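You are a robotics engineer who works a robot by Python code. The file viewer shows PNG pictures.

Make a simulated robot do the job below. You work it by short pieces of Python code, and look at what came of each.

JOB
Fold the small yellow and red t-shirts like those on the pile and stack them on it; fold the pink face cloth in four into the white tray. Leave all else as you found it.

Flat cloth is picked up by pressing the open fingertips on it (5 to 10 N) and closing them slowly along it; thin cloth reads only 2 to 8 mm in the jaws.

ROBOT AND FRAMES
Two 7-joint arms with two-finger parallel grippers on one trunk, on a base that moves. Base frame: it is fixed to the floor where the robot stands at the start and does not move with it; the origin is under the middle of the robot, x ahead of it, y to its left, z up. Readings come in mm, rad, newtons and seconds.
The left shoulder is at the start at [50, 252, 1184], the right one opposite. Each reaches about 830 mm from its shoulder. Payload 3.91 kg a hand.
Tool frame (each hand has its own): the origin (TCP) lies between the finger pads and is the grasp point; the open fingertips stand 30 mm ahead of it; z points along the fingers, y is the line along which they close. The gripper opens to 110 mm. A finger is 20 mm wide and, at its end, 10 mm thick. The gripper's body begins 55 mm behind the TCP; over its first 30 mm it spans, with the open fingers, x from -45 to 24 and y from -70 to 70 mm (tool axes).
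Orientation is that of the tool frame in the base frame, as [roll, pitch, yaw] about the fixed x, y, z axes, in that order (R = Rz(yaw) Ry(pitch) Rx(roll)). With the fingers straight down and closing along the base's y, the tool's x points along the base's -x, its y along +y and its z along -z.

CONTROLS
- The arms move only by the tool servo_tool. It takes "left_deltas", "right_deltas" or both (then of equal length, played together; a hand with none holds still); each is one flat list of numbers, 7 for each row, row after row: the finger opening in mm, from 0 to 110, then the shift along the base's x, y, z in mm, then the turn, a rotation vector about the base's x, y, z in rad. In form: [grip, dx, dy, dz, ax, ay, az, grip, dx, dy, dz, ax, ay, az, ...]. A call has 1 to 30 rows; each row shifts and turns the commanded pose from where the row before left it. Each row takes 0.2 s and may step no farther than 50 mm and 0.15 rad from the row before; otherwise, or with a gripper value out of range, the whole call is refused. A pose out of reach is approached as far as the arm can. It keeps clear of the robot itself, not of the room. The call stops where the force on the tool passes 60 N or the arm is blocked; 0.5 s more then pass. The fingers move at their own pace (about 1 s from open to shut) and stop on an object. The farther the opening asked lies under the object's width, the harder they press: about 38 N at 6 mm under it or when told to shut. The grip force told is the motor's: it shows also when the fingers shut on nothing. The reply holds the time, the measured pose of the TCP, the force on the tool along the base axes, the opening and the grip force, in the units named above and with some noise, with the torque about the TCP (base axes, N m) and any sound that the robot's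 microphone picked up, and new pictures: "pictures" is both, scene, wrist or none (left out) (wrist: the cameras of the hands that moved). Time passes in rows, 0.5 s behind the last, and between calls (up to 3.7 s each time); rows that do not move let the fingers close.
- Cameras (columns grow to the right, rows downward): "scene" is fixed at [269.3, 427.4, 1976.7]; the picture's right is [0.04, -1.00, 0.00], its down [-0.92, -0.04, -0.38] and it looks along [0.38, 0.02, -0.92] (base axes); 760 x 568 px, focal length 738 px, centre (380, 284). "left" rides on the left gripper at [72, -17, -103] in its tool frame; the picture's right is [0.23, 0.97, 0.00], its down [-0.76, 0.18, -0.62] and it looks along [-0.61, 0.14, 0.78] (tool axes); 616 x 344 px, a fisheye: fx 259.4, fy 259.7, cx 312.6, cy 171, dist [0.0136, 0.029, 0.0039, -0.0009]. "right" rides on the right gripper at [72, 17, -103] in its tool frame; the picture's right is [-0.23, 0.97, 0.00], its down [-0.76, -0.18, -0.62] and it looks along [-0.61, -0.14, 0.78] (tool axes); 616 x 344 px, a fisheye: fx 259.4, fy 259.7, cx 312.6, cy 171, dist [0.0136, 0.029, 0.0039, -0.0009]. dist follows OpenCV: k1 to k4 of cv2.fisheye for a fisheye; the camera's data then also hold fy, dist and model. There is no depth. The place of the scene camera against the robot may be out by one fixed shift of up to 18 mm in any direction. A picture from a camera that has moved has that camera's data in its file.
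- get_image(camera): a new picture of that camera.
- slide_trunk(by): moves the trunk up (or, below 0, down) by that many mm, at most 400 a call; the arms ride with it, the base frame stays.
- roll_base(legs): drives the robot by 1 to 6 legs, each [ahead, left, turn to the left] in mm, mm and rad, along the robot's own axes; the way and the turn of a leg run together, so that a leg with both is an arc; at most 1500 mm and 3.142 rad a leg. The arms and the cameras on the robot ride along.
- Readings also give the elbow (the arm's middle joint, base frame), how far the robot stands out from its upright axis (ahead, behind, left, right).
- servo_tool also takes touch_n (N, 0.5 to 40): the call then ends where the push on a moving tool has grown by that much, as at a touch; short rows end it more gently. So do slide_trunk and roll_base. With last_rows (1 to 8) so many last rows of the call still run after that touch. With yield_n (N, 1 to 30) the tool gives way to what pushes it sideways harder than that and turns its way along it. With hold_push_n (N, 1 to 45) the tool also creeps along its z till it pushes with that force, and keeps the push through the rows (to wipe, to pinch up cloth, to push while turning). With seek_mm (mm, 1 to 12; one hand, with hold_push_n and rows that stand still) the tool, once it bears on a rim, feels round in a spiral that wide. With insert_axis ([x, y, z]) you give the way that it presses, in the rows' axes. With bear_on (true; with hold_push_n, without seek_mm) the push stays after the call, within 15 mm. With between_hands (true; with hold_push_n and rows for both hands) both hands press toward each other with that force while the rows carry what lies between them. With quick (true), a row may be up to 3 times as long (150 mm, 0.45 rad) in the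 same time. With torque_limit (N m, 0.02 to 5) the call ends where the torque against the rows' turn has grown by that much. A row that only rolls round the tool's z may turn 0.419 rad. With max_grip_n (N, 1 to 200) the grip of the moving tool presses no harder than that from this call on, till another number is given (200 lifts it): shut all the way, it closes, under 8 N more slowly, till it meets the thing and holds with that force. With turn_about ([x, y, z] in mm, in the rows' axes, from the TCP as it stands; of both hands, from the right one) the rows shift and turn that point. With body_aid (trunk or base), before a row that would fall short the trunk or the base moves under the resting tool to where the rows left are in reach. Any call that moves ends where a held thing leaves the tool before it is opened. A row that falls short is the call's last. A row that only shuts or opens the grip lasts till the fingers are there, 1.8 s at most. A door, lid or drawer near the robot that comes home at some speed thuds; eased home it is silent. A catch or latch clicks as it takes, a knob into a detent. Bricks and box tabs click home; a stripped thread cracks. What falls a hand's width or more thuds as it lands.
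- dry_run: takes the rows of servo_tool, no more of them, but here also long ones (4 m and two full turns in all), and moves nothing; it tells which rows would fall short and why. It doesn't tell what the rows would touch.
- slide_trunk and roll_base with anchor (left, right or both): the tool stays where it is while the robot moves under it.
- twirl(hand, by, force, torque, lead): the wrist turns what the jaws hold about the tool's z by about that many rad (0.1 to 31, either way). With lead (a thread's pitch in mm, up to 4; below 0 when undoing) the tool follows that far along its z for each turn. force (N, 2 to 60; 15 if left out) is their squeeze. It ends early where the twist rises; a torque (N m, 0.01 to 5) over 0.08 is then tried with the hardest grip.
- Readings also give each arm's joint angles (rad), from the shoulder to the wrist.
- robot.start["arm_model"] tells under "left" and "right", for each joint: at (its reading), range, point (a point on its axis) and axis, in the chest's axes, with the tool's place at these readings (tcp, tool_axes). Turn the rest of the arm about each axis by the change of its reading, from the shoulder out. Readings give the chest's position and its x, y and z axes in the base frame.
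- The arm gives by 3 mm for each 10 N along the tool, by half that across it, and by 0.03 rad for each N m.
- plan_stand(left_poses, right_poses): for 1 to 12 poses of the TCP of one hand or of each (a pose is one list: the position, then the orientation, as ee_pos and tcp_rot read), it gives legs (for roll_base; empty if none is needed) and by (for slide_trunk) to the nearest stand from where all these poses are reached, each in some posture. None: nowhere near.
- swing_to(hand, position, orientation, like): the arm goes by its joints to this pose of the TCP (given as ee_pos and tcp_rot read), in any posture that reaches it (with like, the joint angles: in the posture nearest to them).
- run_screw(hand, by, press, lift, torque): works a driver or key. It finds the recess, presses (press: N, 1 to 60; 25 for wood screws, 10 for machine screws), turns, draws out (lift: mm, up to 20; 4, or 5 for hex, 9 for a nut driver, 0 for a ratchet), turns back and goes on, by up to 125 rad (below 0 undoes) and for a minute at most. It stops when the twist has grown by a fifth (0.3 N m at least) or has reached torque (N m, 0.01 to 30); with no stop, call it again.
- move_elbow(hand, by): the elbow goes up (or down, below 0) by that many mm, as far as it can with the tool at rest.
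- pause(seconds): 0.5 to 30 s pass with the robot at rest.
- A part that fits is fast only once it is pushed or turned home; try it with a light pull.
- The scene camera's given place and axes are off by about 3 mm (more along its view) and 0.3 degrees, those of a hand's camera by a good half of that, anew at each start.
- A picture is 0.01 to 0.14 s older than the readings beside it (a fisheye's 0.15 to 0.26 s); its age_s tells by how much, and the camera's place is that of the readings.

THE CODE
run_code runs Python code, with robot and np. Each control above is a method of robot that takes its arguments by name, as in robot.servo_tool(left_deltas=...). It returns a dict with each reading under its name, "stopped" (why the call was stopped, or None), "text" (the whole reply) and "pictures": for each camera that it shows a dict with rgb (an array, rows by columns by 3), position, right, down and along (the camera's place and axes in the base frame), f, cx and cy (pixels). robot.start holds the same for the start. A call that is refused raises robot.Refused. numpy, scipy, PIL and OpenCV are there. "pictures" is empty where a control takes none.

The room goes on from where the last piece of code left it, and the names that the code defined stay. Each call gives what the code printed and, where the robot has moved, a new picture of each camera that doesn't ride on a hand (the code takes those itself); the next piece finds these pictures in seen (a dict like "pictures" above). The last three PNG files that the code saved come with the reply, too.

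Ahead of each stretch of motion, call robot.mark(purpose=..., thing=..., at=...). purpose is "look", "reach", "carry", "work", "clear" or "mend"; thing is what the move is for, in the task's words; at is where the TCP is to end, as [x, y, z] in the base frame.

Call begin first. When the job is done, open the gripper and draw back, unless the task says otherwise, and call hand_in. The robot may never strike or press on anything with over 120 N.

Request:
begin()

```text
The code runs in /workdir/runs/start0.
clock: 0.0
left_ee_pos: [310.1, 368.8, 1314.0]
left_tcp_rot: [-3.134, -0.002, 3.141]
left_ft_force: [0.0, 0.0, 0.0]
left_moment: [0.0, 0.0, 0.0]
left_grip_width: 109.9
left_grip_force: 0.1
left_joint angles: [0.552, 2.323, 0.36, 1.868, -0.668, 1.768, -2.67]
left_elbow: [38.0, 487.8, 1420.1]
right_ee_pos: [298.3, 38.2, 1293.8]
right_tcp_rot: [-3.135, -0.005, 3.138]
right_ft_force: [0.0, 0.0, 0.0]
right_moment: [0.0, 0.0, 0.0]
right_grip_width: 109.9
right_grip_force: 0.0
right_joint angles: [2.658, 0.108, -1.374, 1.611, -0.834, 1.77, -1.489]
right_elbow: [299.9, -259.0, 1404.9]
trunk travel left (down, up): [-443.0, 72.0]
robot x, y, heading: [2.7, -0.3, 0.001]
stands out: [380.0, 280.0, 560.0, 320.0]
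chest position: [31.9, 0.2, 1191.1]
chest axes: [[0.929, 0.0, -0.3701], [0.0, 1.0, 0.0], [0.3701, 0.0, 0.929]]
at 0 s; pictures: scene
```

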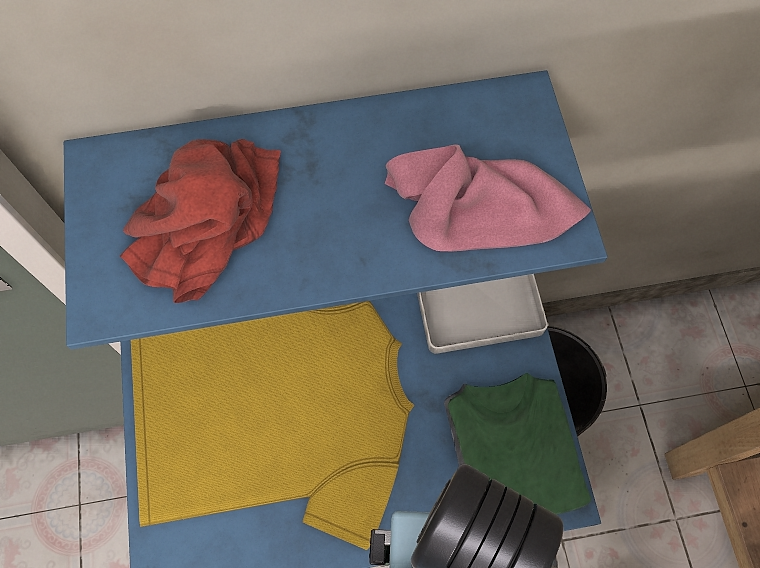

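```python
from PIL import Image
import cv2, json
print(robot.start.keys())
for k,v in robot.start.items():
    if k not in ('pictures','text'): print(k, v)
P={}
for c in ['scene','left','right']:
    r=robot.get_image(camera=c)
    p=r['pictures'][c]; P[c]=p
    print(c,{k:v for k,v in p.items() if k!='rgb'})
Image.fromarray(P['scene']['rgb']).resize((1520,1136),Image.LANCZOS).save('s.png')
Image.fromarray(P['left']['rgb']).resize((1232,688),Image.LANCZOS).save('l.png')
Image.fromarray(P['right']['rgb']).resize((1232,688),Image.LANCZOS).save('r.png')
```

```text
dict_keys(['stopped', 'text', 'clock', 'left_ee_pos', 'left_tcp_rot', 'left_ft_force', 'left_moment', 'left_grip_width', 'left_grip_force', 'left_joint angles', 'left_elbow', 'right_ee_pos', 'right_tcp_rot', 'right_ft_force', 'right_moment', 'right_grip_width', 'right_grip_force', 'right_joint angles', 'right_elbow', 'trunk travel left (down, up)', 'robot x, y, heading', 'stands out', 'chest position', 'chest axes', 'pictures', 'arm_model'])
stopped None
clock 0.0
left_ee_pos [310.1, 368.8, 1314.0]
left_tcp_rot [-3.134, -0.002, 3.141]
left_ft_force [0.0, 0.0, 0.0]
left_moment [0.0, 0.0, 0.0]
left_grip_width 109.9
left_grip_force 0.1
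left_joint angles [0.552, 2.323, 0.36, 1.868, -0.668, 1.768, -2.67]
left_elbow [38.0, 487.8, 1420.1]
right_ee_pos [298.3, 38.2, 1293.8]
right_tcp_rot [-3.135, -0.005, 3.138]
right_ft_force [0.0, 0.0, 0.0]
right_moment [0.0, 0.0, 0.0]
right_grip_width 109.9
right_grip_force 0.0
right_joint angles [2.658, 0.108, -1.374, 1.611, -0.834, 1.77, -1.489]
right_elbow [299.9, -259.0, 1404.9]
trunk travel left (down, up) [-443.0, 72.0]
robot x, y, heading [2.7, -0.3, 0.001]
stands out [380.0, 280.0, 560.0, 320.0]
chest position [31.9, 0.2, 1191.1]
chest axes [[0.929, 0.0, -0.3701], [0.0, 1.0, 0.0], [0.3701, 0.0, 0.929]]
arm_model {'left': {'at': [0.551, 2.32391, 0.35936, 1.8682, -0.66811, 1.76872, -2.67123], 'range': [[-1.15192, 2.96706], [-0.40143, 2.56563], [-2.56563, 2.56563], [0.03491, 2.51327], [-2.86234, 2.86234], [-2.00713, 2.00713], [-3.00197, 3.00197]], 'point': [[20.0, 182.0, 0.0], [20.0, 252.0, 0.0], [-15.7, 324.8, 58.2], [-79.2, 487.6, 215.2], [-11.0, 462.8, 287.9], [143.4, 370.1, 393.8], [163.6, 369.7, 342.7]], 'axis': [[0.0, -1.0, 0.0], [0.852, 0.0, 0.5235], [0.358, -0.7296, -0.5827], [0.6572, 0.6402, -0.3978], [-0.7391, 0.4437, -0.5068], [0.4242, 0.891, 0.1615], [-0.3677, 0.0065, 0.9299]], 'slides': [False, False, False, False, False, False, False], 'tcp': [213.2, 368.9, 217.1], 'tool_axes': [[-0.93, 0.0007, -0.3677], [0.003, 1.0, -0.0058], [0.3677, -0.0065, -0.9299]]}, 'right': {'at': [2.65779, 0.10873, -1.37445, 1.61094, -0.83444, 1.77046, -1.48842], 'range': [[-1.15192, 2.96706], [-0.40143, 2.56563], [-2.56563, 2.56563], [0.03491, 2.51327], [-2.86234, 2.86234], [-2.00713, 2.00713], [-3.00197, 3.00197]], 'point': [[20.0, -182.0, 0.0], [20.0, -252.0, 0.0], [66.2, -262.8, 87.9], [170.2, -258.9, 298.4], [170.0, -164.8, 339.7], [140.4, 39.6, 371.0], [160.5, 39.2, 319.8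]], 'axis': [[0.0, -1.0, 0.0], [0.8852, 0.0, -0.4652], [0.4624, -0.1086, 0.88], [-0.878, -0.194, 0.4375], [-0.1417, 0.9785, 0.1497], [-0.9284, -0.0789, -0.3631], [0.3648, -0.0075, -0.9311]], 'slides': [False, False, False, False, False, False, False], 'tcp': [209.7, 38.2, 194.1], 'tool_axes': [[-0.9311, 0.0035, -0.3648], [0.006, 1.0, -0.0057], [0.3648, -0.0075, -0.9311]]}}
scene {'position': array([ 269.3,  427.4, 1976.7]), 'right': array([ 0.0441, -0.999 ,  0.    ]), 'down': array([-0.9223, -0.0407, -0.3842]), 'along': array([ 0.3839,  0.0169, -0.9232]), 'f': 737.6, 'cx': 380.0, 'cy': 284.0, 'age_s': 0.036}
left {'position': array([ 238.2,  352.6, 1417.3]), 'right': array([-0.2268,  0.974 , -0.0052]), 'down': array([0.7633, 0.181 , 0.6202]), 'along': array([ 0.6049,  0.1366, -0.7845]), 'f': 259.4, 'cx': 312.6, 'cy': 171.0, 'fy': 259.7, 'dist': array([ 0.0136,  0.029 ,  0.0039, -0.0009]), 'model': 'fisheye', 'age_s': 0.233}
right {'position': array([ 226.4,   56.4, 1396.5]), 'right': array([ 0.2304,  0.9731, -0.008 ]), 'down': array([ 0.7646, -0.1759,  0.62  ]), 'along': array([ 0.6019, -0.149 , -0.7846]), 'f': 259.4, 'cx': 312.6, 'cy': 171.0, 'fy': 259.7, 'dist': array([ 0.0136,  0.029 ,  0.0039, -0.0009]), 'model': 'fisheye', 'age_s': 0.248}
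at 0 s; pictures: s.png, l.png, r.png
```

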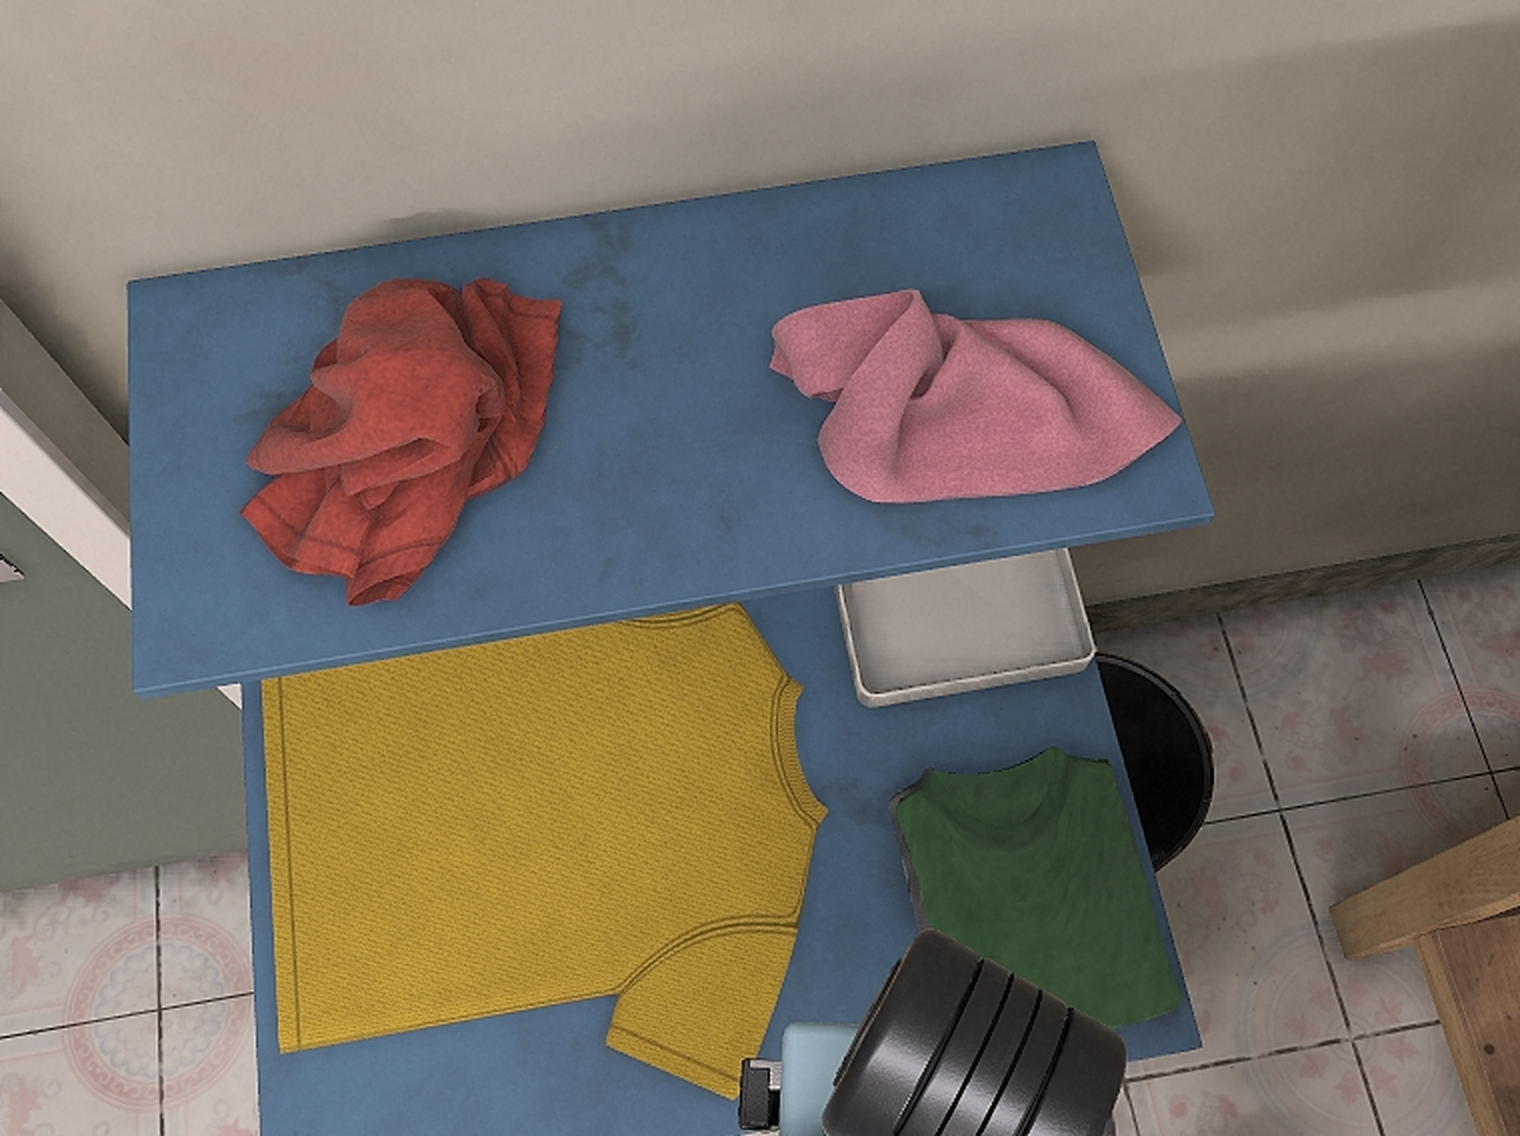

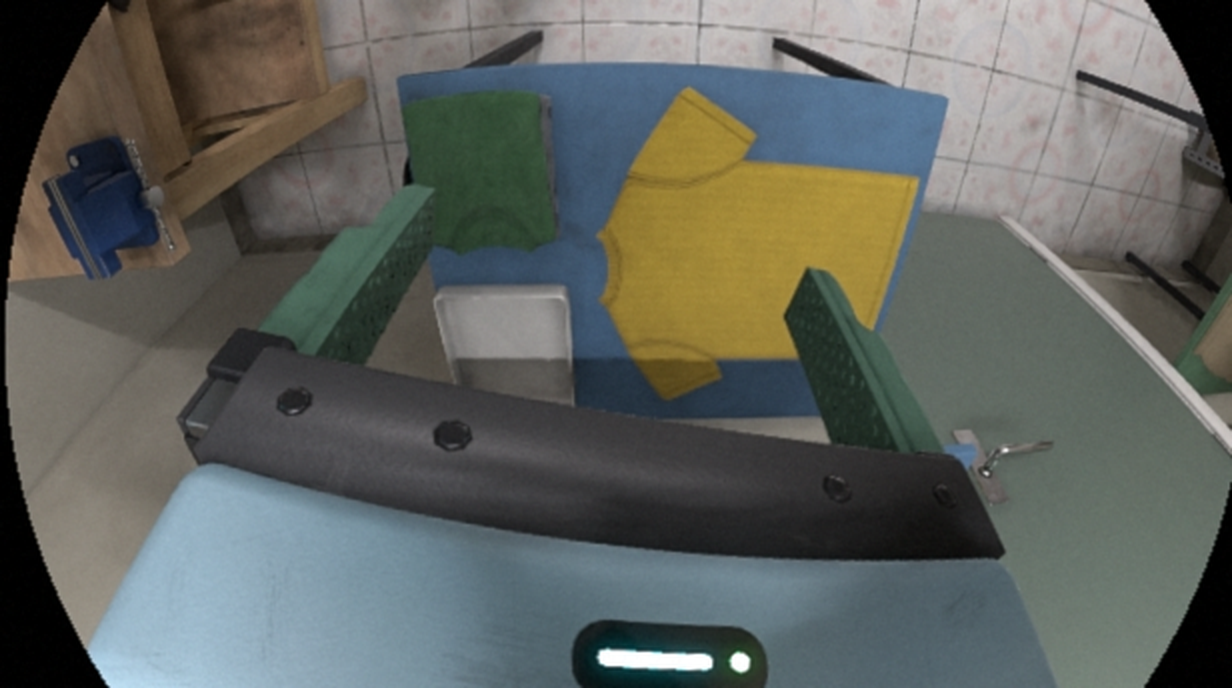

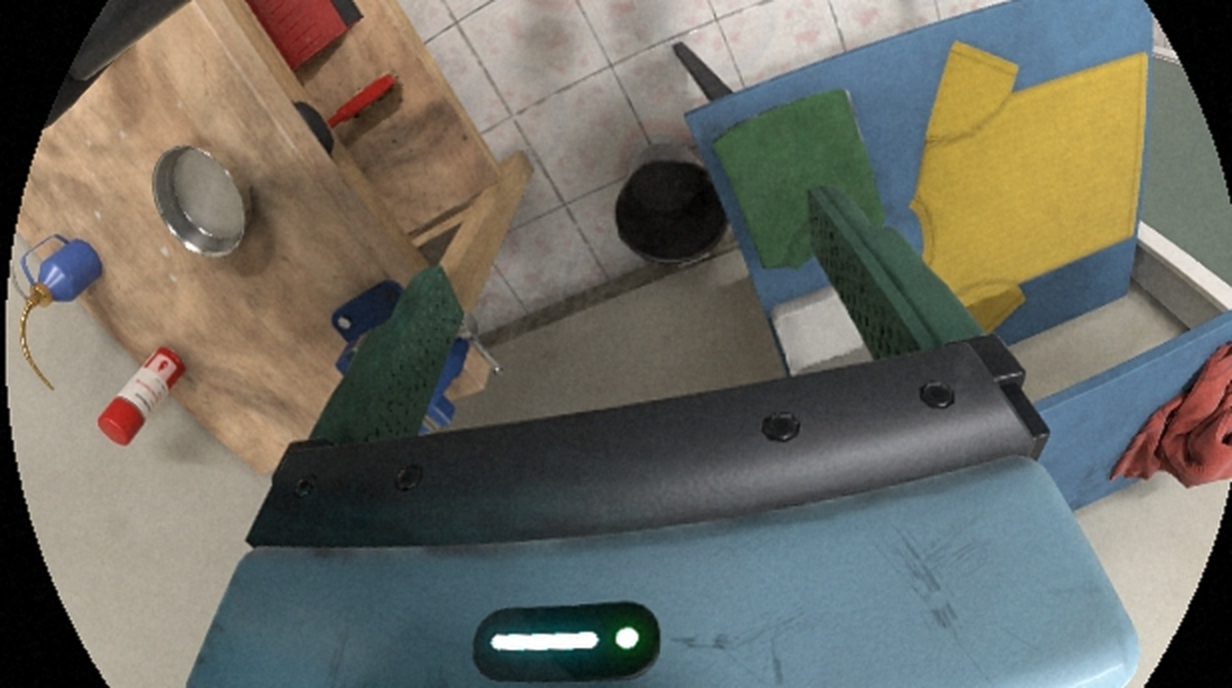

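```python
from scipy.spatial.transform import Rotation as Rot
def ray(p,u,v):
    if p.get('model')=='fisheye':
        K=np.array([[p['f'],0,p['cx']],[0,p['fy'],p['cy']],[0,0,1]])
        x=(u-p['cx'])/p['f']; y=(v-p['cy'])/p['fy']
        td=np.hypot(x,y); k=p['dist']; t=td
        for _ in range(20):
            f=t*(1+k[0]*t**2+k[1]*t**4+k[2]*t**6+k[3]*t**8)-td
            df=1+3*k[0]*t**2+5*k[1]*t**4+7*k[2]*t**6+9*k[3]*t**8
            t-=f/df
        s=np.sin(t)/max(td,1e-9)
        d=x*s*np.array(p['right'])+y*s*np.array(p['down'])+np.cos(t)*np.array(p['along'])
    else:
        d=(u-p['cx'])/p['f']*np.array(p['right'])+(v-p['cy'])/p['f']*np.array(p['down'])+np.array(p['along'])
    return np.array(p['position'],float), d/np.linalg.norm(d)
def proj(p,X):
    X=np.asarray(X,float); d=X-np.array(p['position'])
    x=d@np.array(p['right']); y=d@np.array(p['down']); z=d@np.array(p['along'])
    if p.get('model')=='fisheye':
        r=np.hypot(x,y); t=np.arctan2(r,z); k=p['dist']
        td=t*(1+k[0]*t**2+k[1]*t**4+k[2]*t**6+k[3]*t**8)
        s=td/np.maximum(r,1e-9)
        return np.stack([p['cx']+p['f']*x*s,p['cy']+p['fy']*y*s],-1)
    return np.stack([p['cx']+p['f']*x/z,p['cy']+p['f']*y/z],-1)
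def onz(p,u,v,z):
    o,d=ray(p,u,v); return o+d*(z-o[2])/d[2]
def tri(obs):
    A=np.zeros((3,3));b=np.zeros(3);rs=[]
    for p,u,v in obs:
        o,d=ray(p,u,v); M=np.eye(3)-np.outer(d,d); A+=M;b+=M@o; rs.append((o,M))
    X=np.linalg.solve(A,b)
    return X.round(1),[round(float(np.linalg.norm(M@(X-o))),1) for o,M in rs]
S,L,Rr=P['scene'],P['left'],P['right']
h=lambda p,u,v:(p,u/2-0.25,v/2-0.25)
print('hem near',tri([h(S,281,1052),h(L,918,178),h(Rr,1147,53)]))
print('sleeve tip',tri([h(S,735,1100),h(L,688,87),h(Rr,956,41)]))
print('sleeve low',tri([h(S,607,1043),h(L,757,135),h(Rr,1018,66)]))
print('neck near',tri([h(S,827,809),h(L,598,236),h(Rr,911,204)]))
print('neck far',tri([h(S,802,688),h(L,600,300)]))
print('table near right',tri([h(S,1201,1046),h(L,398,77),h(Rr,685,115)]))
print('tray near right',tri([h(S,1094,660),h(L,437,290),h(Rr,773,310)]))
print('tray near left',tri([h(S,866,700),h(L,567,288)]))
print('red', tri([h(S,350,603),h(Rr,1113,478)]))
```

```text
hem near (array([352.6, 805.4, 764.7]), [5.7, 1.4, 4.4])
sleeve tip (array([332. , 448.9, 770.4]), [5.0, 2.6, 2.6])
sleeve low (array([369.1, 551.5, 767.9]), [4.4, 1.9, 3.0])
neck near (array([558.8, 384.8, 770.6]), [1.3, 3.7, 2.5])
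neck far (array([657.2, 408.7, 784.8]), [0.6, 0.6])
table near right (array([385.3,  87.7, 768.9]), [2.4, 2.8, 0.8])
tray near right (array([691.3, 163.3, 783.8]), [2.9, 2.4, 4.8])
tray near left (array([648.8, 356.2, 783.7]), [1.3, 1.3])
red (array([ 659.4,  603.6, 1149.2]), [116.1, 116.1])
at 0 s; pictures: none, as the robot has not moved
```

```python
from PIL import ImageDraw
def ortho(p,z,x0=200,x1=1000,y0=0,y1=950,s=1.4,grid=50,name=None):
    W=int((y1-y0)*s);H=int((x1-x0)*s)
    yy=y1-(np.arange(W)+.5)/s; xx=x1-(np.arange(H)+.5)/s
    Y,X=np.meshgrid(yy,xx)
    uv=proj(p,np.stack([X,Y,np.full_like(X,z)],-1)).astype(np.float32)
    im=cv2.remap(np.ascontiguousarray(p['rgb']),uv[...,0],uv[...,1],cv2.INTER_CUBIC)
    I=Image.fromarray(im); d=ImageDraw.Draw(I,'RGBA')
    if grid:
        for x in range(int(np.ceil(x0/grid)*grid),int(x1),grid):
            d.line([(0,(x1-x)*s),(W,(x1-x)*s)],fill=(255,255,255,60)); d.text((2,(x1-x)*s-11),str(x),fill=(255,255,255,255))
        for y in range(int(np.ceil(y0/grid)*grid),int(y1),grid):
            d.line([((y1-y)*s,0),((y1-y)*s,H)],fill=(255,255,255,60)); d.text(((y1-y)*s+2,2),str(y),fill=(255,255,255,255))
    if name: I.save(name)
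    return I
ortho(S,768,name='os.png'); ortho(L,768,name='ol.png')
# shelf front edge
for z in [1100,1150,1180,1200,1230,1250,1300]:
    c=[onz(S,u/2,v/2,z) for u,v in [(128,283),(1095,141),(1213,515),(135,690)]]
    e=[onz(Rr,u/2,v/2,z) for u,v in [(1042,407),(1230,316)]]
    print(z,np.round(c)[:,:2].tolist(),np.round(e)[:,:2].tolist(), onz(L,975/2,448/2,z).round())
Image.fromarray(P['right']['rgb'][130:280,480:616]).resize((136*6,150*6),Image.LANCZOS).save('r.png')
```

```text
1100 [[830.0, 895.0], [983.0, 213.0], [684.0, 149.0], [535.0, 828.0]] [[634.0, 400.0], [570.0, 670.0]] [ 540.  828. 1100.]
1150 [[798.0, 868.0], [942.0, 226.0], [661.0, 165.0], [519.0, 806.0]] [[565.0, 342.0], [512.0, 566.0]] [ 493.  753. 1150.]
1180 [[779.0, 852.0], [918.0, 233.0], [647.0, 175.0], [510.0, 792.0]] [[524.0, 307.0], [477.0, 504.0]] [ 464.  708. 1180.]
1200 [[766.0, 842.0], [901.0, 238.0], [637.0, 181.0], [504.0, 783.0]] [[496.0, 284.0], [454.0, 463.0]] [ 445.  678. 1200.]
1230 [[747.0, 826.0], [877.0, 245.0], [623.0, 191.0], [495.0, 769.0]] [[455.0, 249.0], [419.0, 401.0]] [ 417.  633. 1230.]
1250 [[734.0, 815.0], [861.0, 250.0], [613.0, 197.0], [489.0, 760.0]] [[428.0, 226.0], [396.0, 360.0]] [ 397.  603. 1250.]
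1300 [[702.0, 788.0], [820.0, 262.0], [590.0, 213.0], [474.0, 737.0]] [[359.0, 168.0], [338.0, 256.0]] [ 350.  528. 1300.]
at 0 s; pictures: os.png, ol.png, r.png
```

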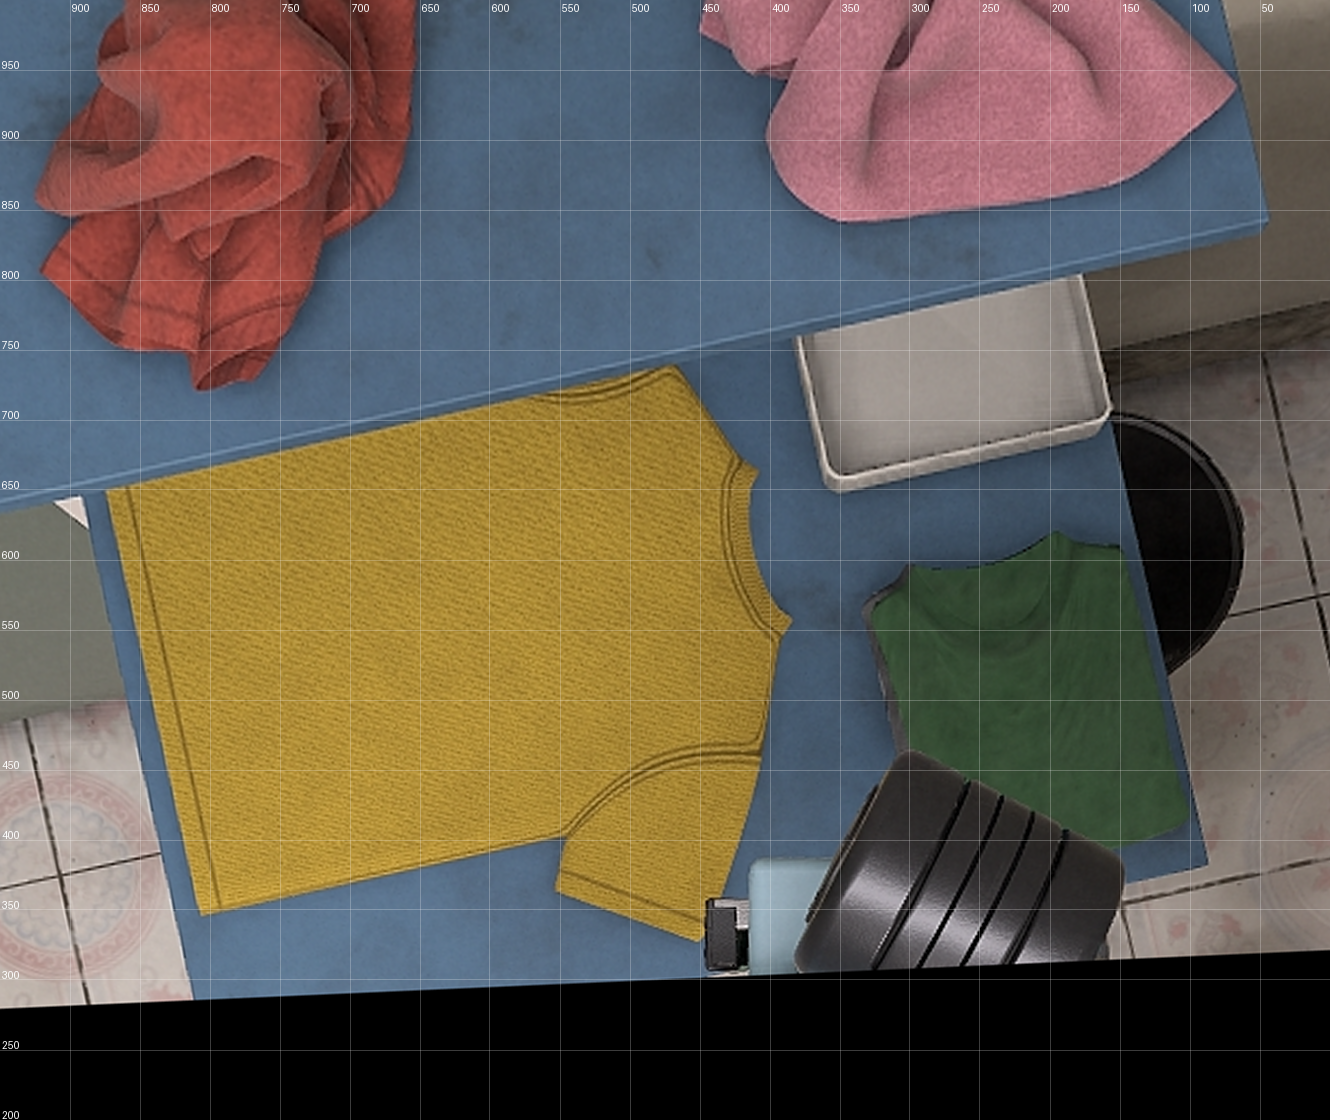

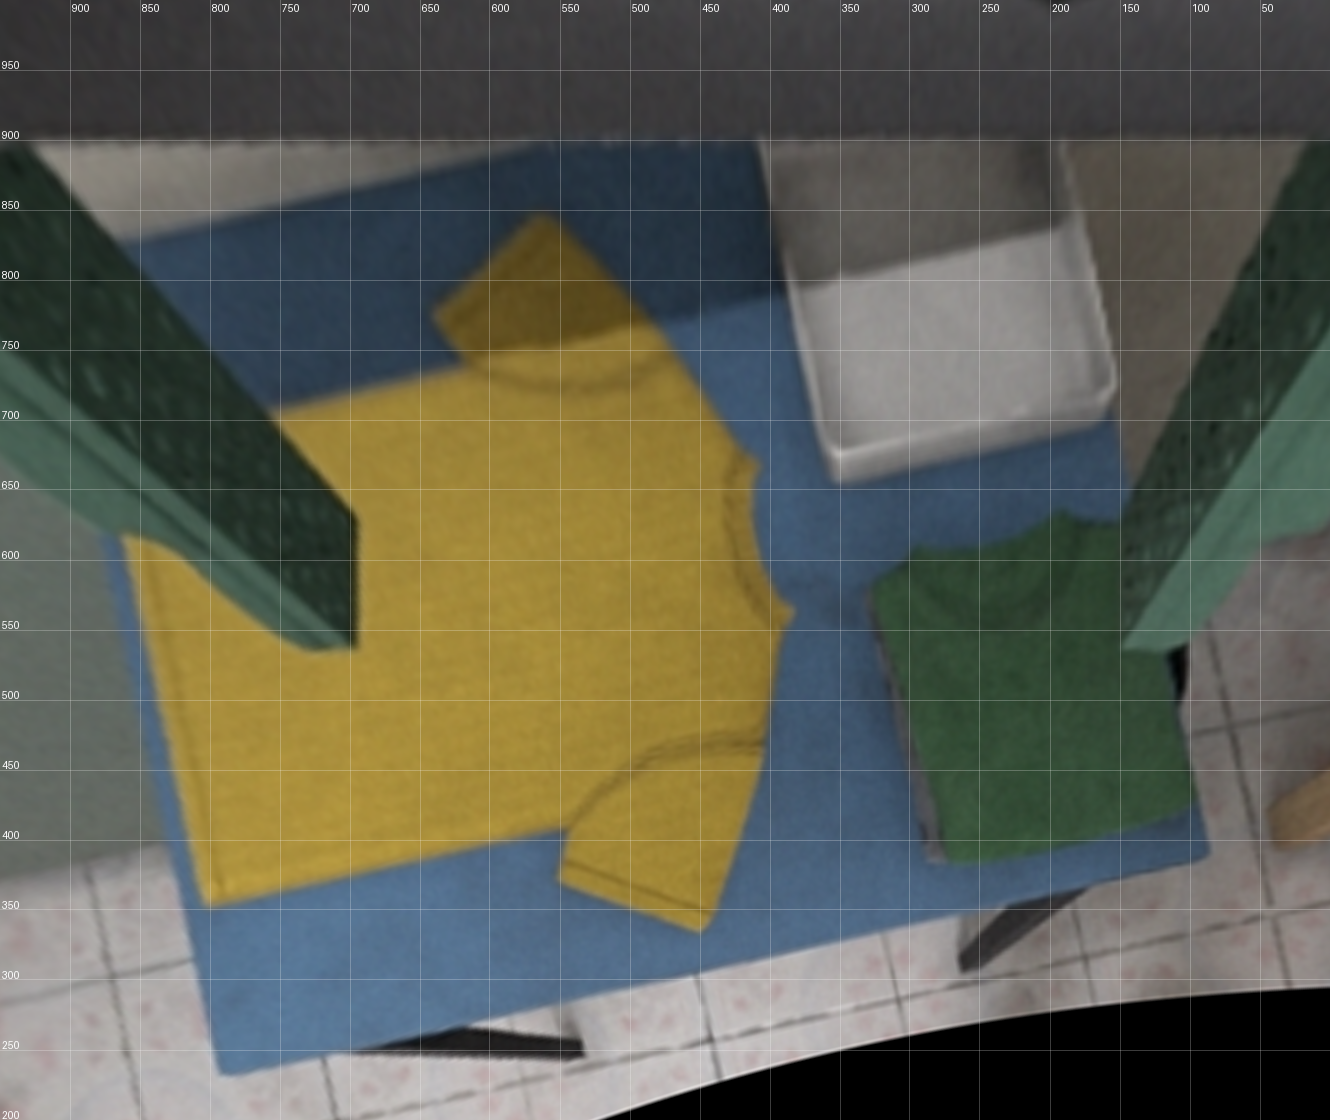

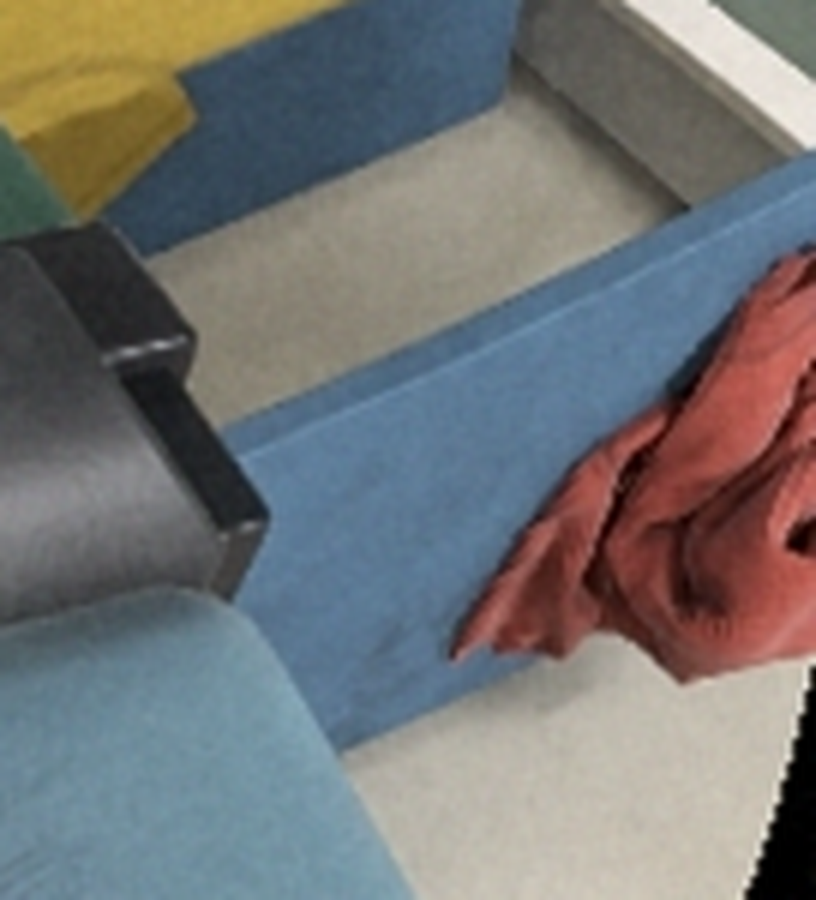

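```python
TH=np.radians(12.4)
U=np.array([np.cos(TH),np.sin(TH),0]);V=np.array([-np.sin(TH),np.cos(TH),0]);Z=np.array([0,0,1.])
T2B=np.stack([U,V,Z],1)
def B(u,v=None,z=None):
    a=np.array(u,float) if v is None else np.array([u,v,z],float)
    return a@T2B.T
def T(X): return np.asarray(X,float)@T2B
def avg(cam,n=4):
    ps=[robot.get_image(camera=cam)['pictures'][cam] for _ in range(n)]
    p=dict(ps[-1]); p['rgb']=np.mean([q['rgb'] for q in ps],0).round().astype(np.uint8); return p
def orthoT(p,z,u0=350,u1=1020,v0=-30,v1=780,s=1.6,grid=50,name=None,gain=1.0,marks=()):
    W=int((v1-v0)*s);H=int((u1-u0)*s)
    vv=v1-(np.arange(W)+.5)/s; uu=u1-(np.arange(H)+.5)/s
    Vv,Uu=np.meshgrid(vv,uu)
    uv=proj(p,B(np.stack([Uu,Vv,np.full_like(Uu,z)],-1))).astype(np.float32)
    im=cv2.remap(np.ascontiguousarray(p['rgb']),uv[...,0],uv[...,1],cv2.INTER_CUBIC)
    im=np.clip(im*gain,0,255).astype(np.uint8)
    I=Image.fromarray(im); d=ImageDraw.Draw(I,'RGBA')
    if grid:
        for x in range(int(np.ceil(u0/grid)*grid),int(u1),grid):
            d.line([(0,(u1-x)*s),(W,(u1-x)*s)],fill=(255,255,255,50)); d.text((2,(u1-x)*s-11),str(x),fill=(255,255,255,255))
        for y in range(int(np.ceil(v0/grid)*grid),int(v1),grid):
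            d.line([((v1-y)*s,0),((v1-y)*s,H)],fill=(255,255,255,50)); d.text(((v1-y)*s+2,2),str(y),fill=(255,255,255,255))
    for m in marks:
        x,y=(v1-m[1])*s,(u1-m[0])*s; d.ellipse([x-4,y-4,x+4,y+4],outline=(0,255,255,255),width=2)
    if name: I.save(name)
    return I
S=avg('scene');L=avg('left');Rr=avg('right')
orthoT(S,768,name='a.png',gain=1.2)
orthoT(L,768,name='b.png',gain=1.2)
Image.fromarray(np.clip(S['rgb'][290:530,350:620]*1.5,0,255).astype(np.uint8)).resize((270*5,240*5),Image.LANCZOS).save('c.png')
print(T(onz(L,540/2,36/2,0)),T(onz(L,777/2,42/2,0)))
print(T(tri([h(L,540,36),h(Rr,678,47)])[0]))
```

```text
[425.19842979  66.97167482   0.        ] [419.89394949 685.59104207   0.        ]
[426.65357587  55.88610019 -65.7       ]
at 0 s; pictures: a.png, b.png, c.png
```

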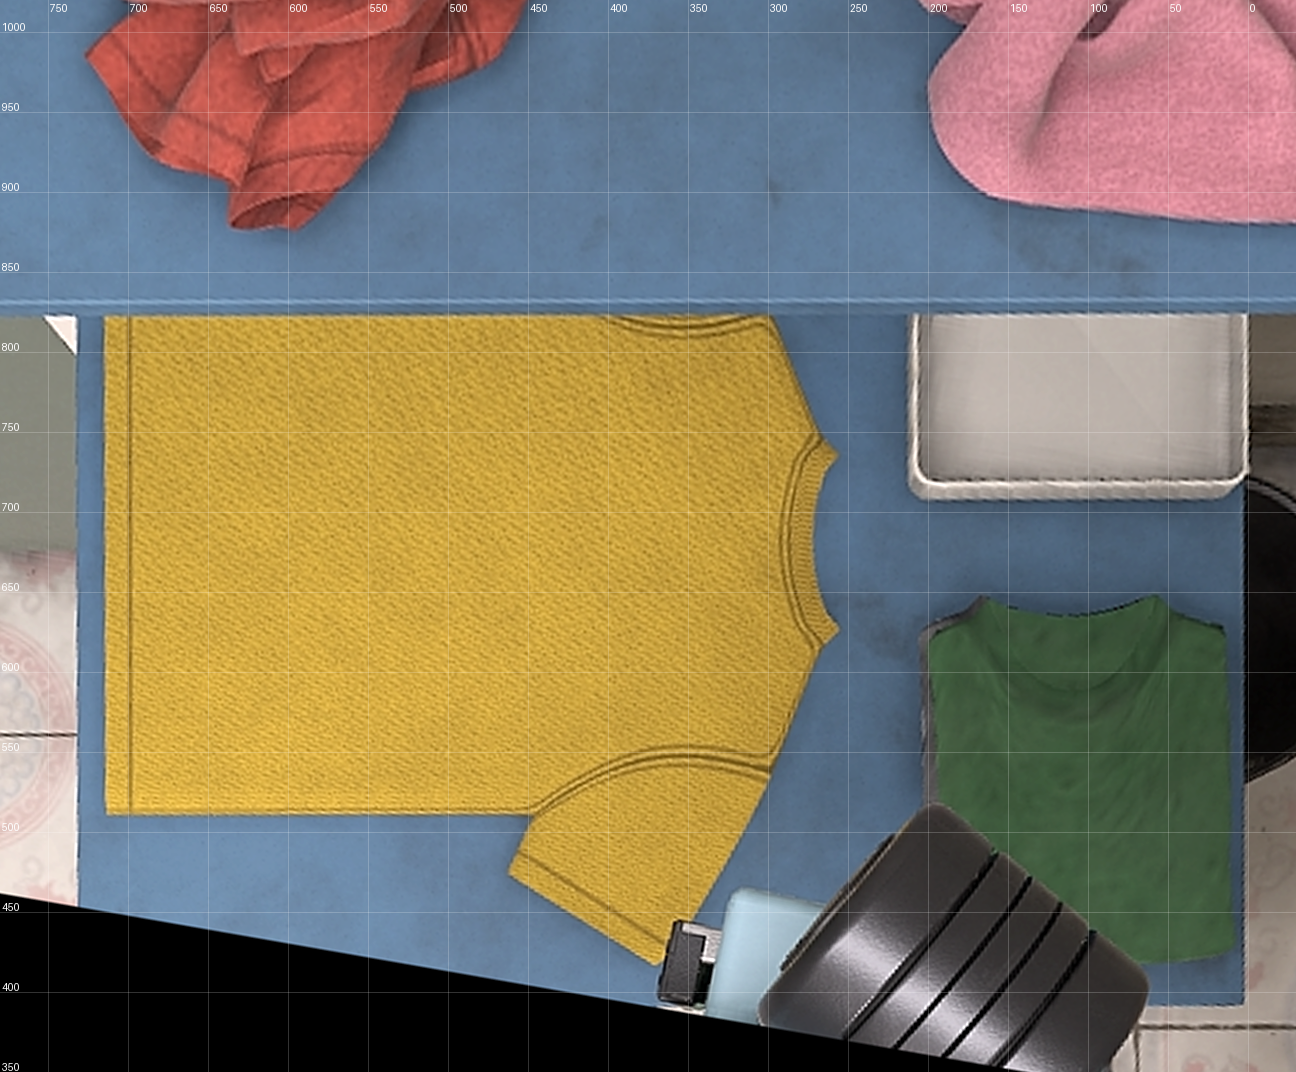

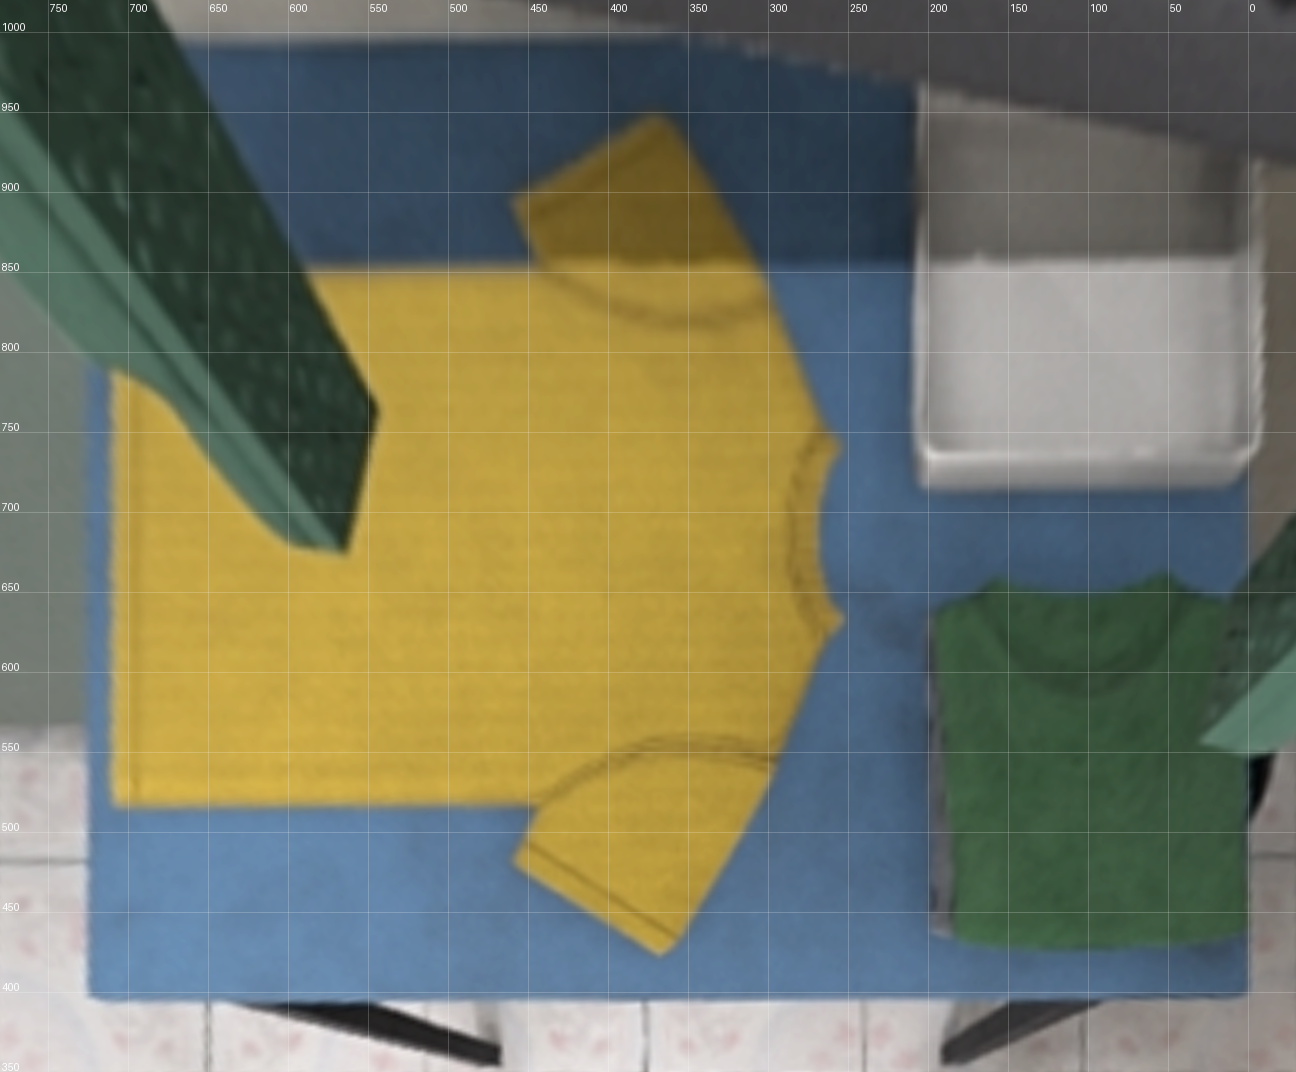

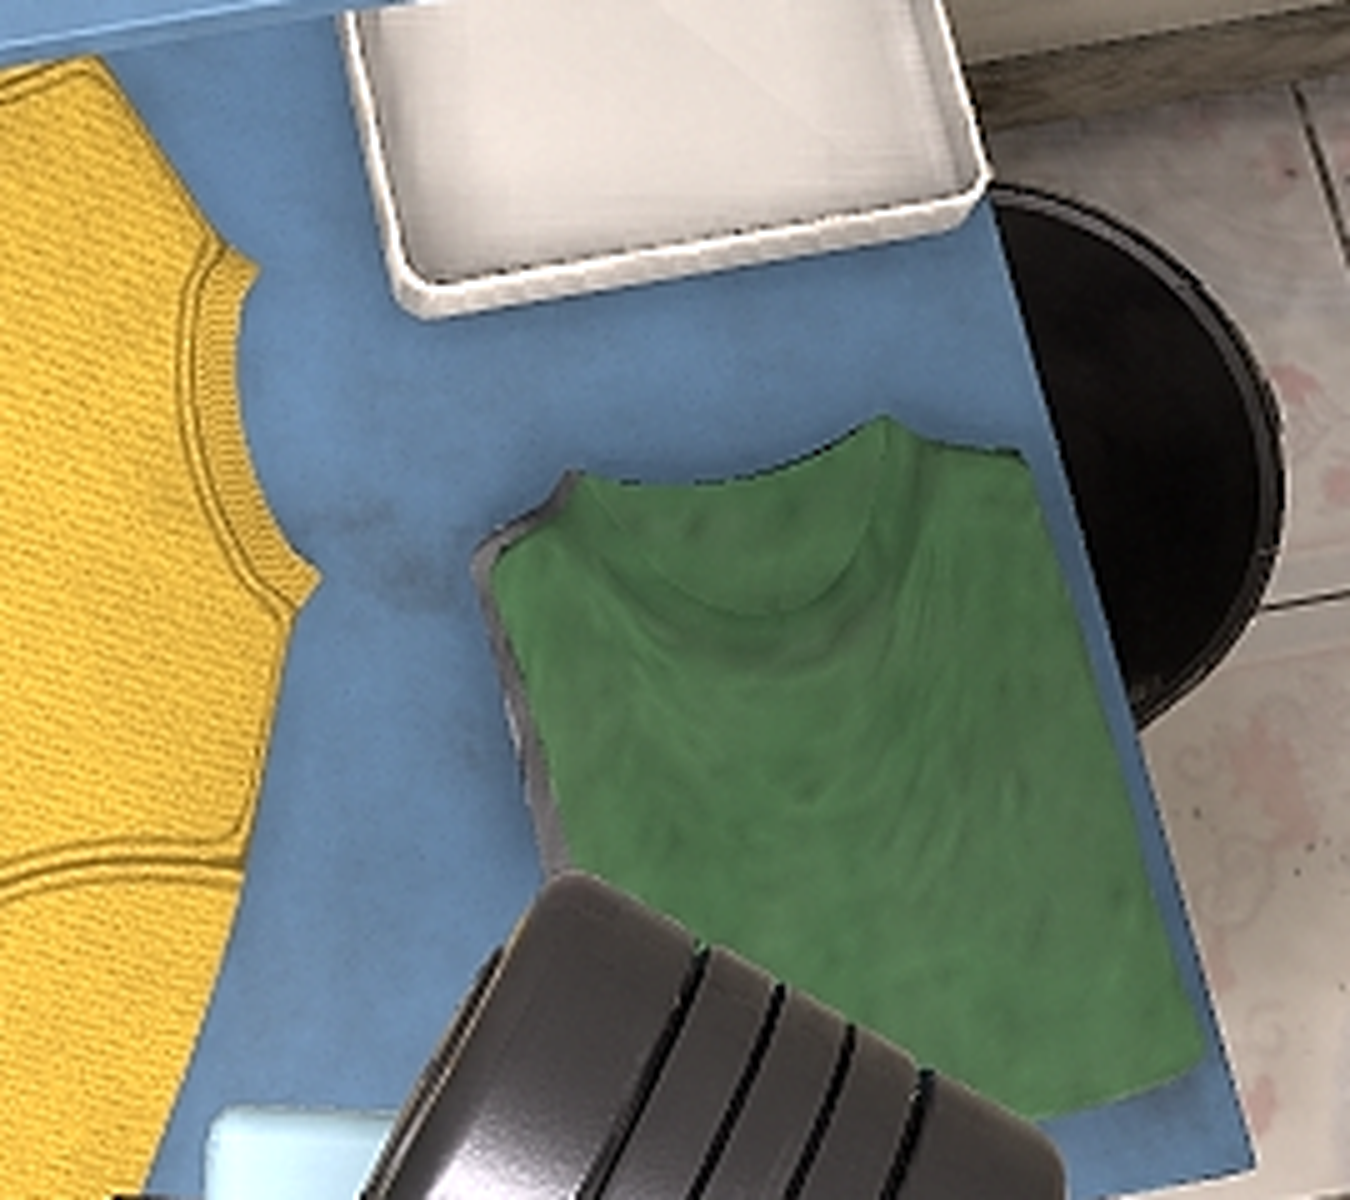

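```python
print('leg left foot',T(onz(L,1080/2,77/2,0)).round(), 'others',T(onz(L,1128/2,256/2,0)).round(),T(onz(L,1185/2,263/2,0)).round())
for z in [300,500,750]: print(z,T(onz(L,1200/2,122/2,z)).round(),T(onz(L,1185/2,370/2,z)).round())
print('door bottom',T(onz(L,1000/2,217/2,0)).round(),T(onz(L,925/2,213/2,0)).round())
print('bench foot',T(onz(S,1340/2,930/2,0)).round())
# tool orientation in table axes: tilt = fingers lean away from the robot; yaw about vertical; side = lean to the left
R0=np.array([[-1,0,0],[0,1,0],[0,0,-1.]])
def RT(tilt=0,yaw=0,side=0,roll=0):
    M=Rot.from_euler('z',yaw,degrees=True).as_matrix()@Rot.from_euler('x',side,degrees=True).as_matrix()@Rot.from_euler('y',-tilt,degrees=True).as_matrix()@R0@Rot.from_euler('z',roll,degrees=True).as_matrix()
    return M
def pose(tip,Rt):
    Rb=T2B@Rt
    return list(B(tip)-30*Rb[:,2])+list(Rot.from_matrix(Rb).as_euler('xyz'))
print(RT(30)[:,2],RT(0,0,30)[:,2])
lp=[pose([527,695,768],RT(30)),pose([400,695,790],RT(30)),pose([540,695,775],RT(-30)),pose([713,695,768],RT(10)),pose([580,695,775],RT(45))]
rp=[pose([455,410,768],RT(30)),pose([325,410,790],RT(30)),pose([610,410,775],RT(-30)),pose([785,410,768],RT(20)),pose([500,410,775],RT(45)),pose([430,105,795],RT(0)),pose([800,105,790],RT(40))]
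r=robot.plan_stand(left_poses=lp,right_poses=rp); print(r['text'])
```

```text
leg left foot [ 336. 1728.    0.] others [ 943. 2368.    0.] [ 934. 2817.    0.]
300 [ 335. 1989.  300.] [1309. 2797.  300.]
500 [ 330. 1685.  500.] [1130. 2349.  500.]
750 [ 324. 1306.  750.] [ 906. 1789.  750.]
door bottom [ 861. 1579.    0.] [ 881. 1263.   -0.]
bench foot [ 526. -446.    0.]
[ 0.5        0.        -0.8660254] [ 0.         0.5       -0.8660254]
legs: None
by: None
at 0 s; pictures: scene
```

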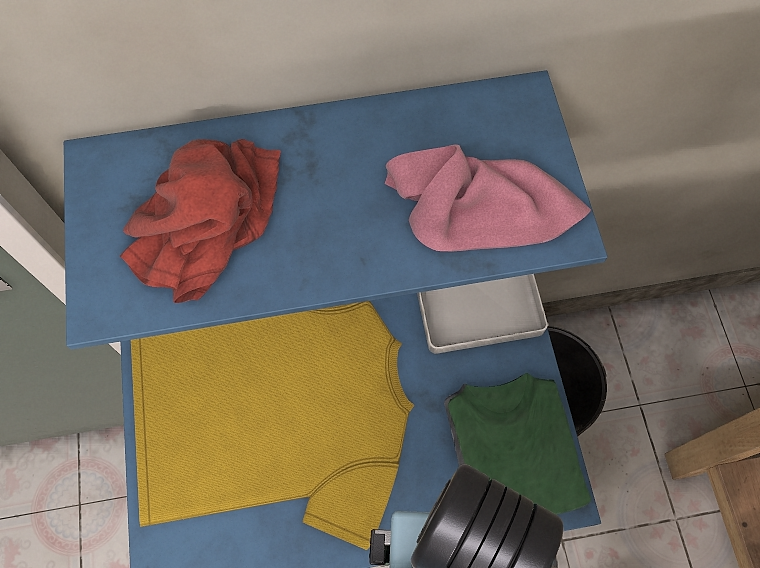

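```python
from scipy.optimize import least_squares
AM=robot.start['arm_model']
def fk(hand,q):
    m=AM[hand]; R=np.eye(3); t=np.zeros(3); pts=[]
    for i in range(7):
        p=np.array(m['point'][i]); a=np.array(m['axis'][i]); a=a/np.linalg.norm(a)
        pts.append(R@p+t)
        Ri=Rot.from_rotvec(a*(q[i]-m['at'][i])).as_matrix()
        t=R@(p-Ri@p)+t; R=R@Ri
    return R@np.array(m['tcp'])+t, R@np.array(m['tool_axes']).T, np.array(pts)
def chestT(ub,vb,z=1191,bow=0.379,fw=29,head=0):
    Rz=Rot.from_euler('z',head).as_matrix()
    return np.array([ub,vb,0])+Rz@np.array([fw,0,z]), Rz@Rot.from_euler('y',bow).as_matrix()
def ik(hand,tip,Rt,ch,q0,elb=None):
    c,Rc=ch; tcp=np.array(tip,float)-30*Rt[:,2]
    lo,hi=np.array(AM[hand]['range']).T
    def f(q):
        p,R,pts=fk(hand,q)
        e=[(Rc@p+c-tcp),200*Rot.from_matrix(Rc@R@Rt.T).as_rotvec(),0.3*(q-q0)]
        if elb is not None: e.append([0.02*((Rc@pts[3]+c)[2]-elb)])
        return np.concatenate(e)
    s=least_squares(f,np.clip(q0,lo+.03,hi-.03),bounds=(lo+.02,hi-.02),max_nfev=60)
    p,R,pts=fk(hand,s.x)
    return s.x,np.linalg.norm(f(s.x)[:6]),pts@Rc.T+c
ql=np.array(robot.start['left_joint angles']);qr=np.array(robot.start['right_joint angles'])
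np.set_printoptions(suppress=True,precision=2,linewidth=160)
for zc in [1191,1100]:
  ch=chestT(70,480,zc)
  for hand,q0,lst in [('left',ql,[([527,695,768],30),([400,695,790],30),([540,695,775],-30),([713,695,768],10),([580,695,775],45)]),('right',qr,[([455,410,768],30),([325,410,790],30),([610,410,775],-30),([785,410,768],20),([500,410,775],45),([430,105,795],0),([800,105,790],40)])]:
    q=q0
    for tip,t in lst:
        q,e,pts=ik(hand,tip,RT(t),ch,q)
        print(zc,hand,tip,t,'err',round(e,1),q,'elb',pts[3].round(),'wr',pts[5].round())
for a,b in [(lp[:1],rp[:1]),(lp[:2],rp[:2]),(lp[:4],rp[:4]),([lp[0],lp[3]],[rp[0],rp[3]])]:
    r=robot.plan_stand(left_poses=a,right_poses=b); print(r['text'].replace('\n',' '))
```

```text
1191 left [527, 695, 768] 30 err 97.8 [-0.9   2.55  0.23  1.94 -0.74 -0.32 -2.98] elb [ 393.  913. 1237.] wr [447. 811. 951.]
1191 left [400, 695, 790] 30 err 110.9 [-0.8   2.55 -0.03  2.32 -0.74 -0.64 -2.98] elb [ 383.  920. 1261.] wr [329. 820. 974.]
1191 left [540, 695, 775] -30 err 56.1 [-1.13  2.55  0.89  1.48 -1.07  1.14 -2.48] elb [ 407.  900. 1182.] wr [ 597.  736. 1002.]
1191 left [713, 695, 768] 10 err 68.2 [-1.13  2.55  0.91  1.42 -1.6   0.67 -2.26] elb [ 407.  899. 1182.] wr [ 612.  746. 1010.]
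1191 left [580, 695, 775] 45 err 19.9 [-1.13  2.55  0.68  2.   -2.84  0.99 -1.01] elb [ 404.  903. 1177.] wr [438. 696. 951.]
1191 right [455, 410, 768] 30 err 0.0 [ 1.79  0.27 -2.22  2.11 -2.59  1.36 -0.95] elb [ 438.  161. 1115.] wr [345. 410. 959.]
1191 right [325, 410, 790] 30 err 0.0 [ 1.64  0.14 -2.25  2.4  -2.66  1.77 -0.69] elb [ 429.  204. 1065.] wr [215. 410. 981.]
1191 right [610, 410, 775] -30 err 16.9 [ 1.61 -0.19 -1.63  0.19 -1.45  1.67 -2.76] elb [ 420.  319. 1075.] wr [700. 404. 975.]
1191 right [785, 410, 768] 20 err 8.8 [ 1.62 -0.19 -1.76  0.19 -1.68  0.89 -2.66] elb [ 420.  321. 1075.] wr [699. 406. 975.]
1191 right [500, 410, 775] 45 err 0.0 [ 1.77  0.23 -2.29  2.04 -2.83  1.47 -0.86] elb [ 438.  174. 1106.] wr [344. 410. 931.]
1191 right [430, 105, 795] 0 err 0.0 [ 2.    1.27 -2.2   2.08 -1.87  1.06 -2.25] elb [ 242.  -82. 1172.] wr [ 430.  105. 1015.]
1191 right [800, 105, 790] 40 err 0.0 [ 1.74  0.62 -2.01  0.93 -1.86  0.39 -2.44] elb [ 396.   57. 1113.] wr [659. 105. 959.]
1100 left [527, 695, 768] 30 err 0.0 [-0.93  2.4   0.77  2.25 -2.45  1.03 -1.29] elb [ 374.  942. 1139.] wr [417. 695. 959.]
1100 left [400, 695, 790] 30 err 46.5 [-1.13  2.3   0.98  2.49 -2.41  1.35 -1.29] elb [ 359.  963. 1090.] wr [344. 678. 972.]
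1100 left [540, 695, 775] -30 err 23.4 [-1.13  2.55  1.12  1.43 -1.1   1.47 -2.42] elb [ 408.  897. 1097.] wr [627. 714. 978.]
1100 left [713, 695, 768] 10 err 33.8 [-1.13  2.55  1.15  1.38 -1.59  0.97 -2.33] elb [ 409.  896. 1098.] wr [640. 723. 990.]
1100 left [580, 695, 775] 45 err 0.0 [-1.13  2.34  0.92  2.18 -2.79  1.15 -1.26] elb [ 368.  953. 1089.] wr [425. 695. 931.]
1100 right [455, 410, 768] 30 err 0.0 [ 1.96  0.33 -2.08  2.29 -2.38  1.45 -1.  ] elb [ 441.  144. 1082.] wr [345. 410. 959.]
1100 right [325, 410, 790] 30 err 21.4 [ 1.67  0.13 -1.93  2.49 -2.36  1.99 -0.78] elb [435. 211. 989.] wr [224. 436. 974.]
1100 right [610, 410, 775] -30 err 0.0 [ 1.7  -0.16 -1.3   0.29 -1.71  1.9  -2.69] elb [ 434.  308. 1021.] wr [720. 410. 966.]
1100 right [785, 410, 768] 20 err 0.0 [ 1.7  -0.02 -1.4   0.58 -2.06  1.18 -2.5 ] elb [ 441.  264. 1017.] wr [710. 410. 975.]
1100 right [500, 410, 775] 45 err 0.0 [ 2.01  0.25 -2.23  2.24 -2.62  1.51 -0.86] elb [ 447.  170. 1095.] wr [344. 410. 931.]
1100 right [430, 105, 795] 0 err 0.0 [ 2.19  1.37 -2.1   2.2  -1.71  1.31 -2.31] elb [ 209.  -93. 1100.] wr [ 430.  105. 1015.]
1100 right [800, 105, 790] 40 err 0.0 [ 1.91  0.74 -1.96  1.14 -1.88  0.57 -2.44] elb [ 382.   25. 1070.] wr [659. 105. 959.]
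legs: [[-75.0, 300.0, 0.0]] by: -100.0
legs: [[-75.0, 375.0, 0.0]] by: 0.0
legs: None by: None
legs: [[150.0, 450.0, 0.0], [0.0, 0.0, 0.262]] by: 0.0
at 0 s; pictures: scene
```

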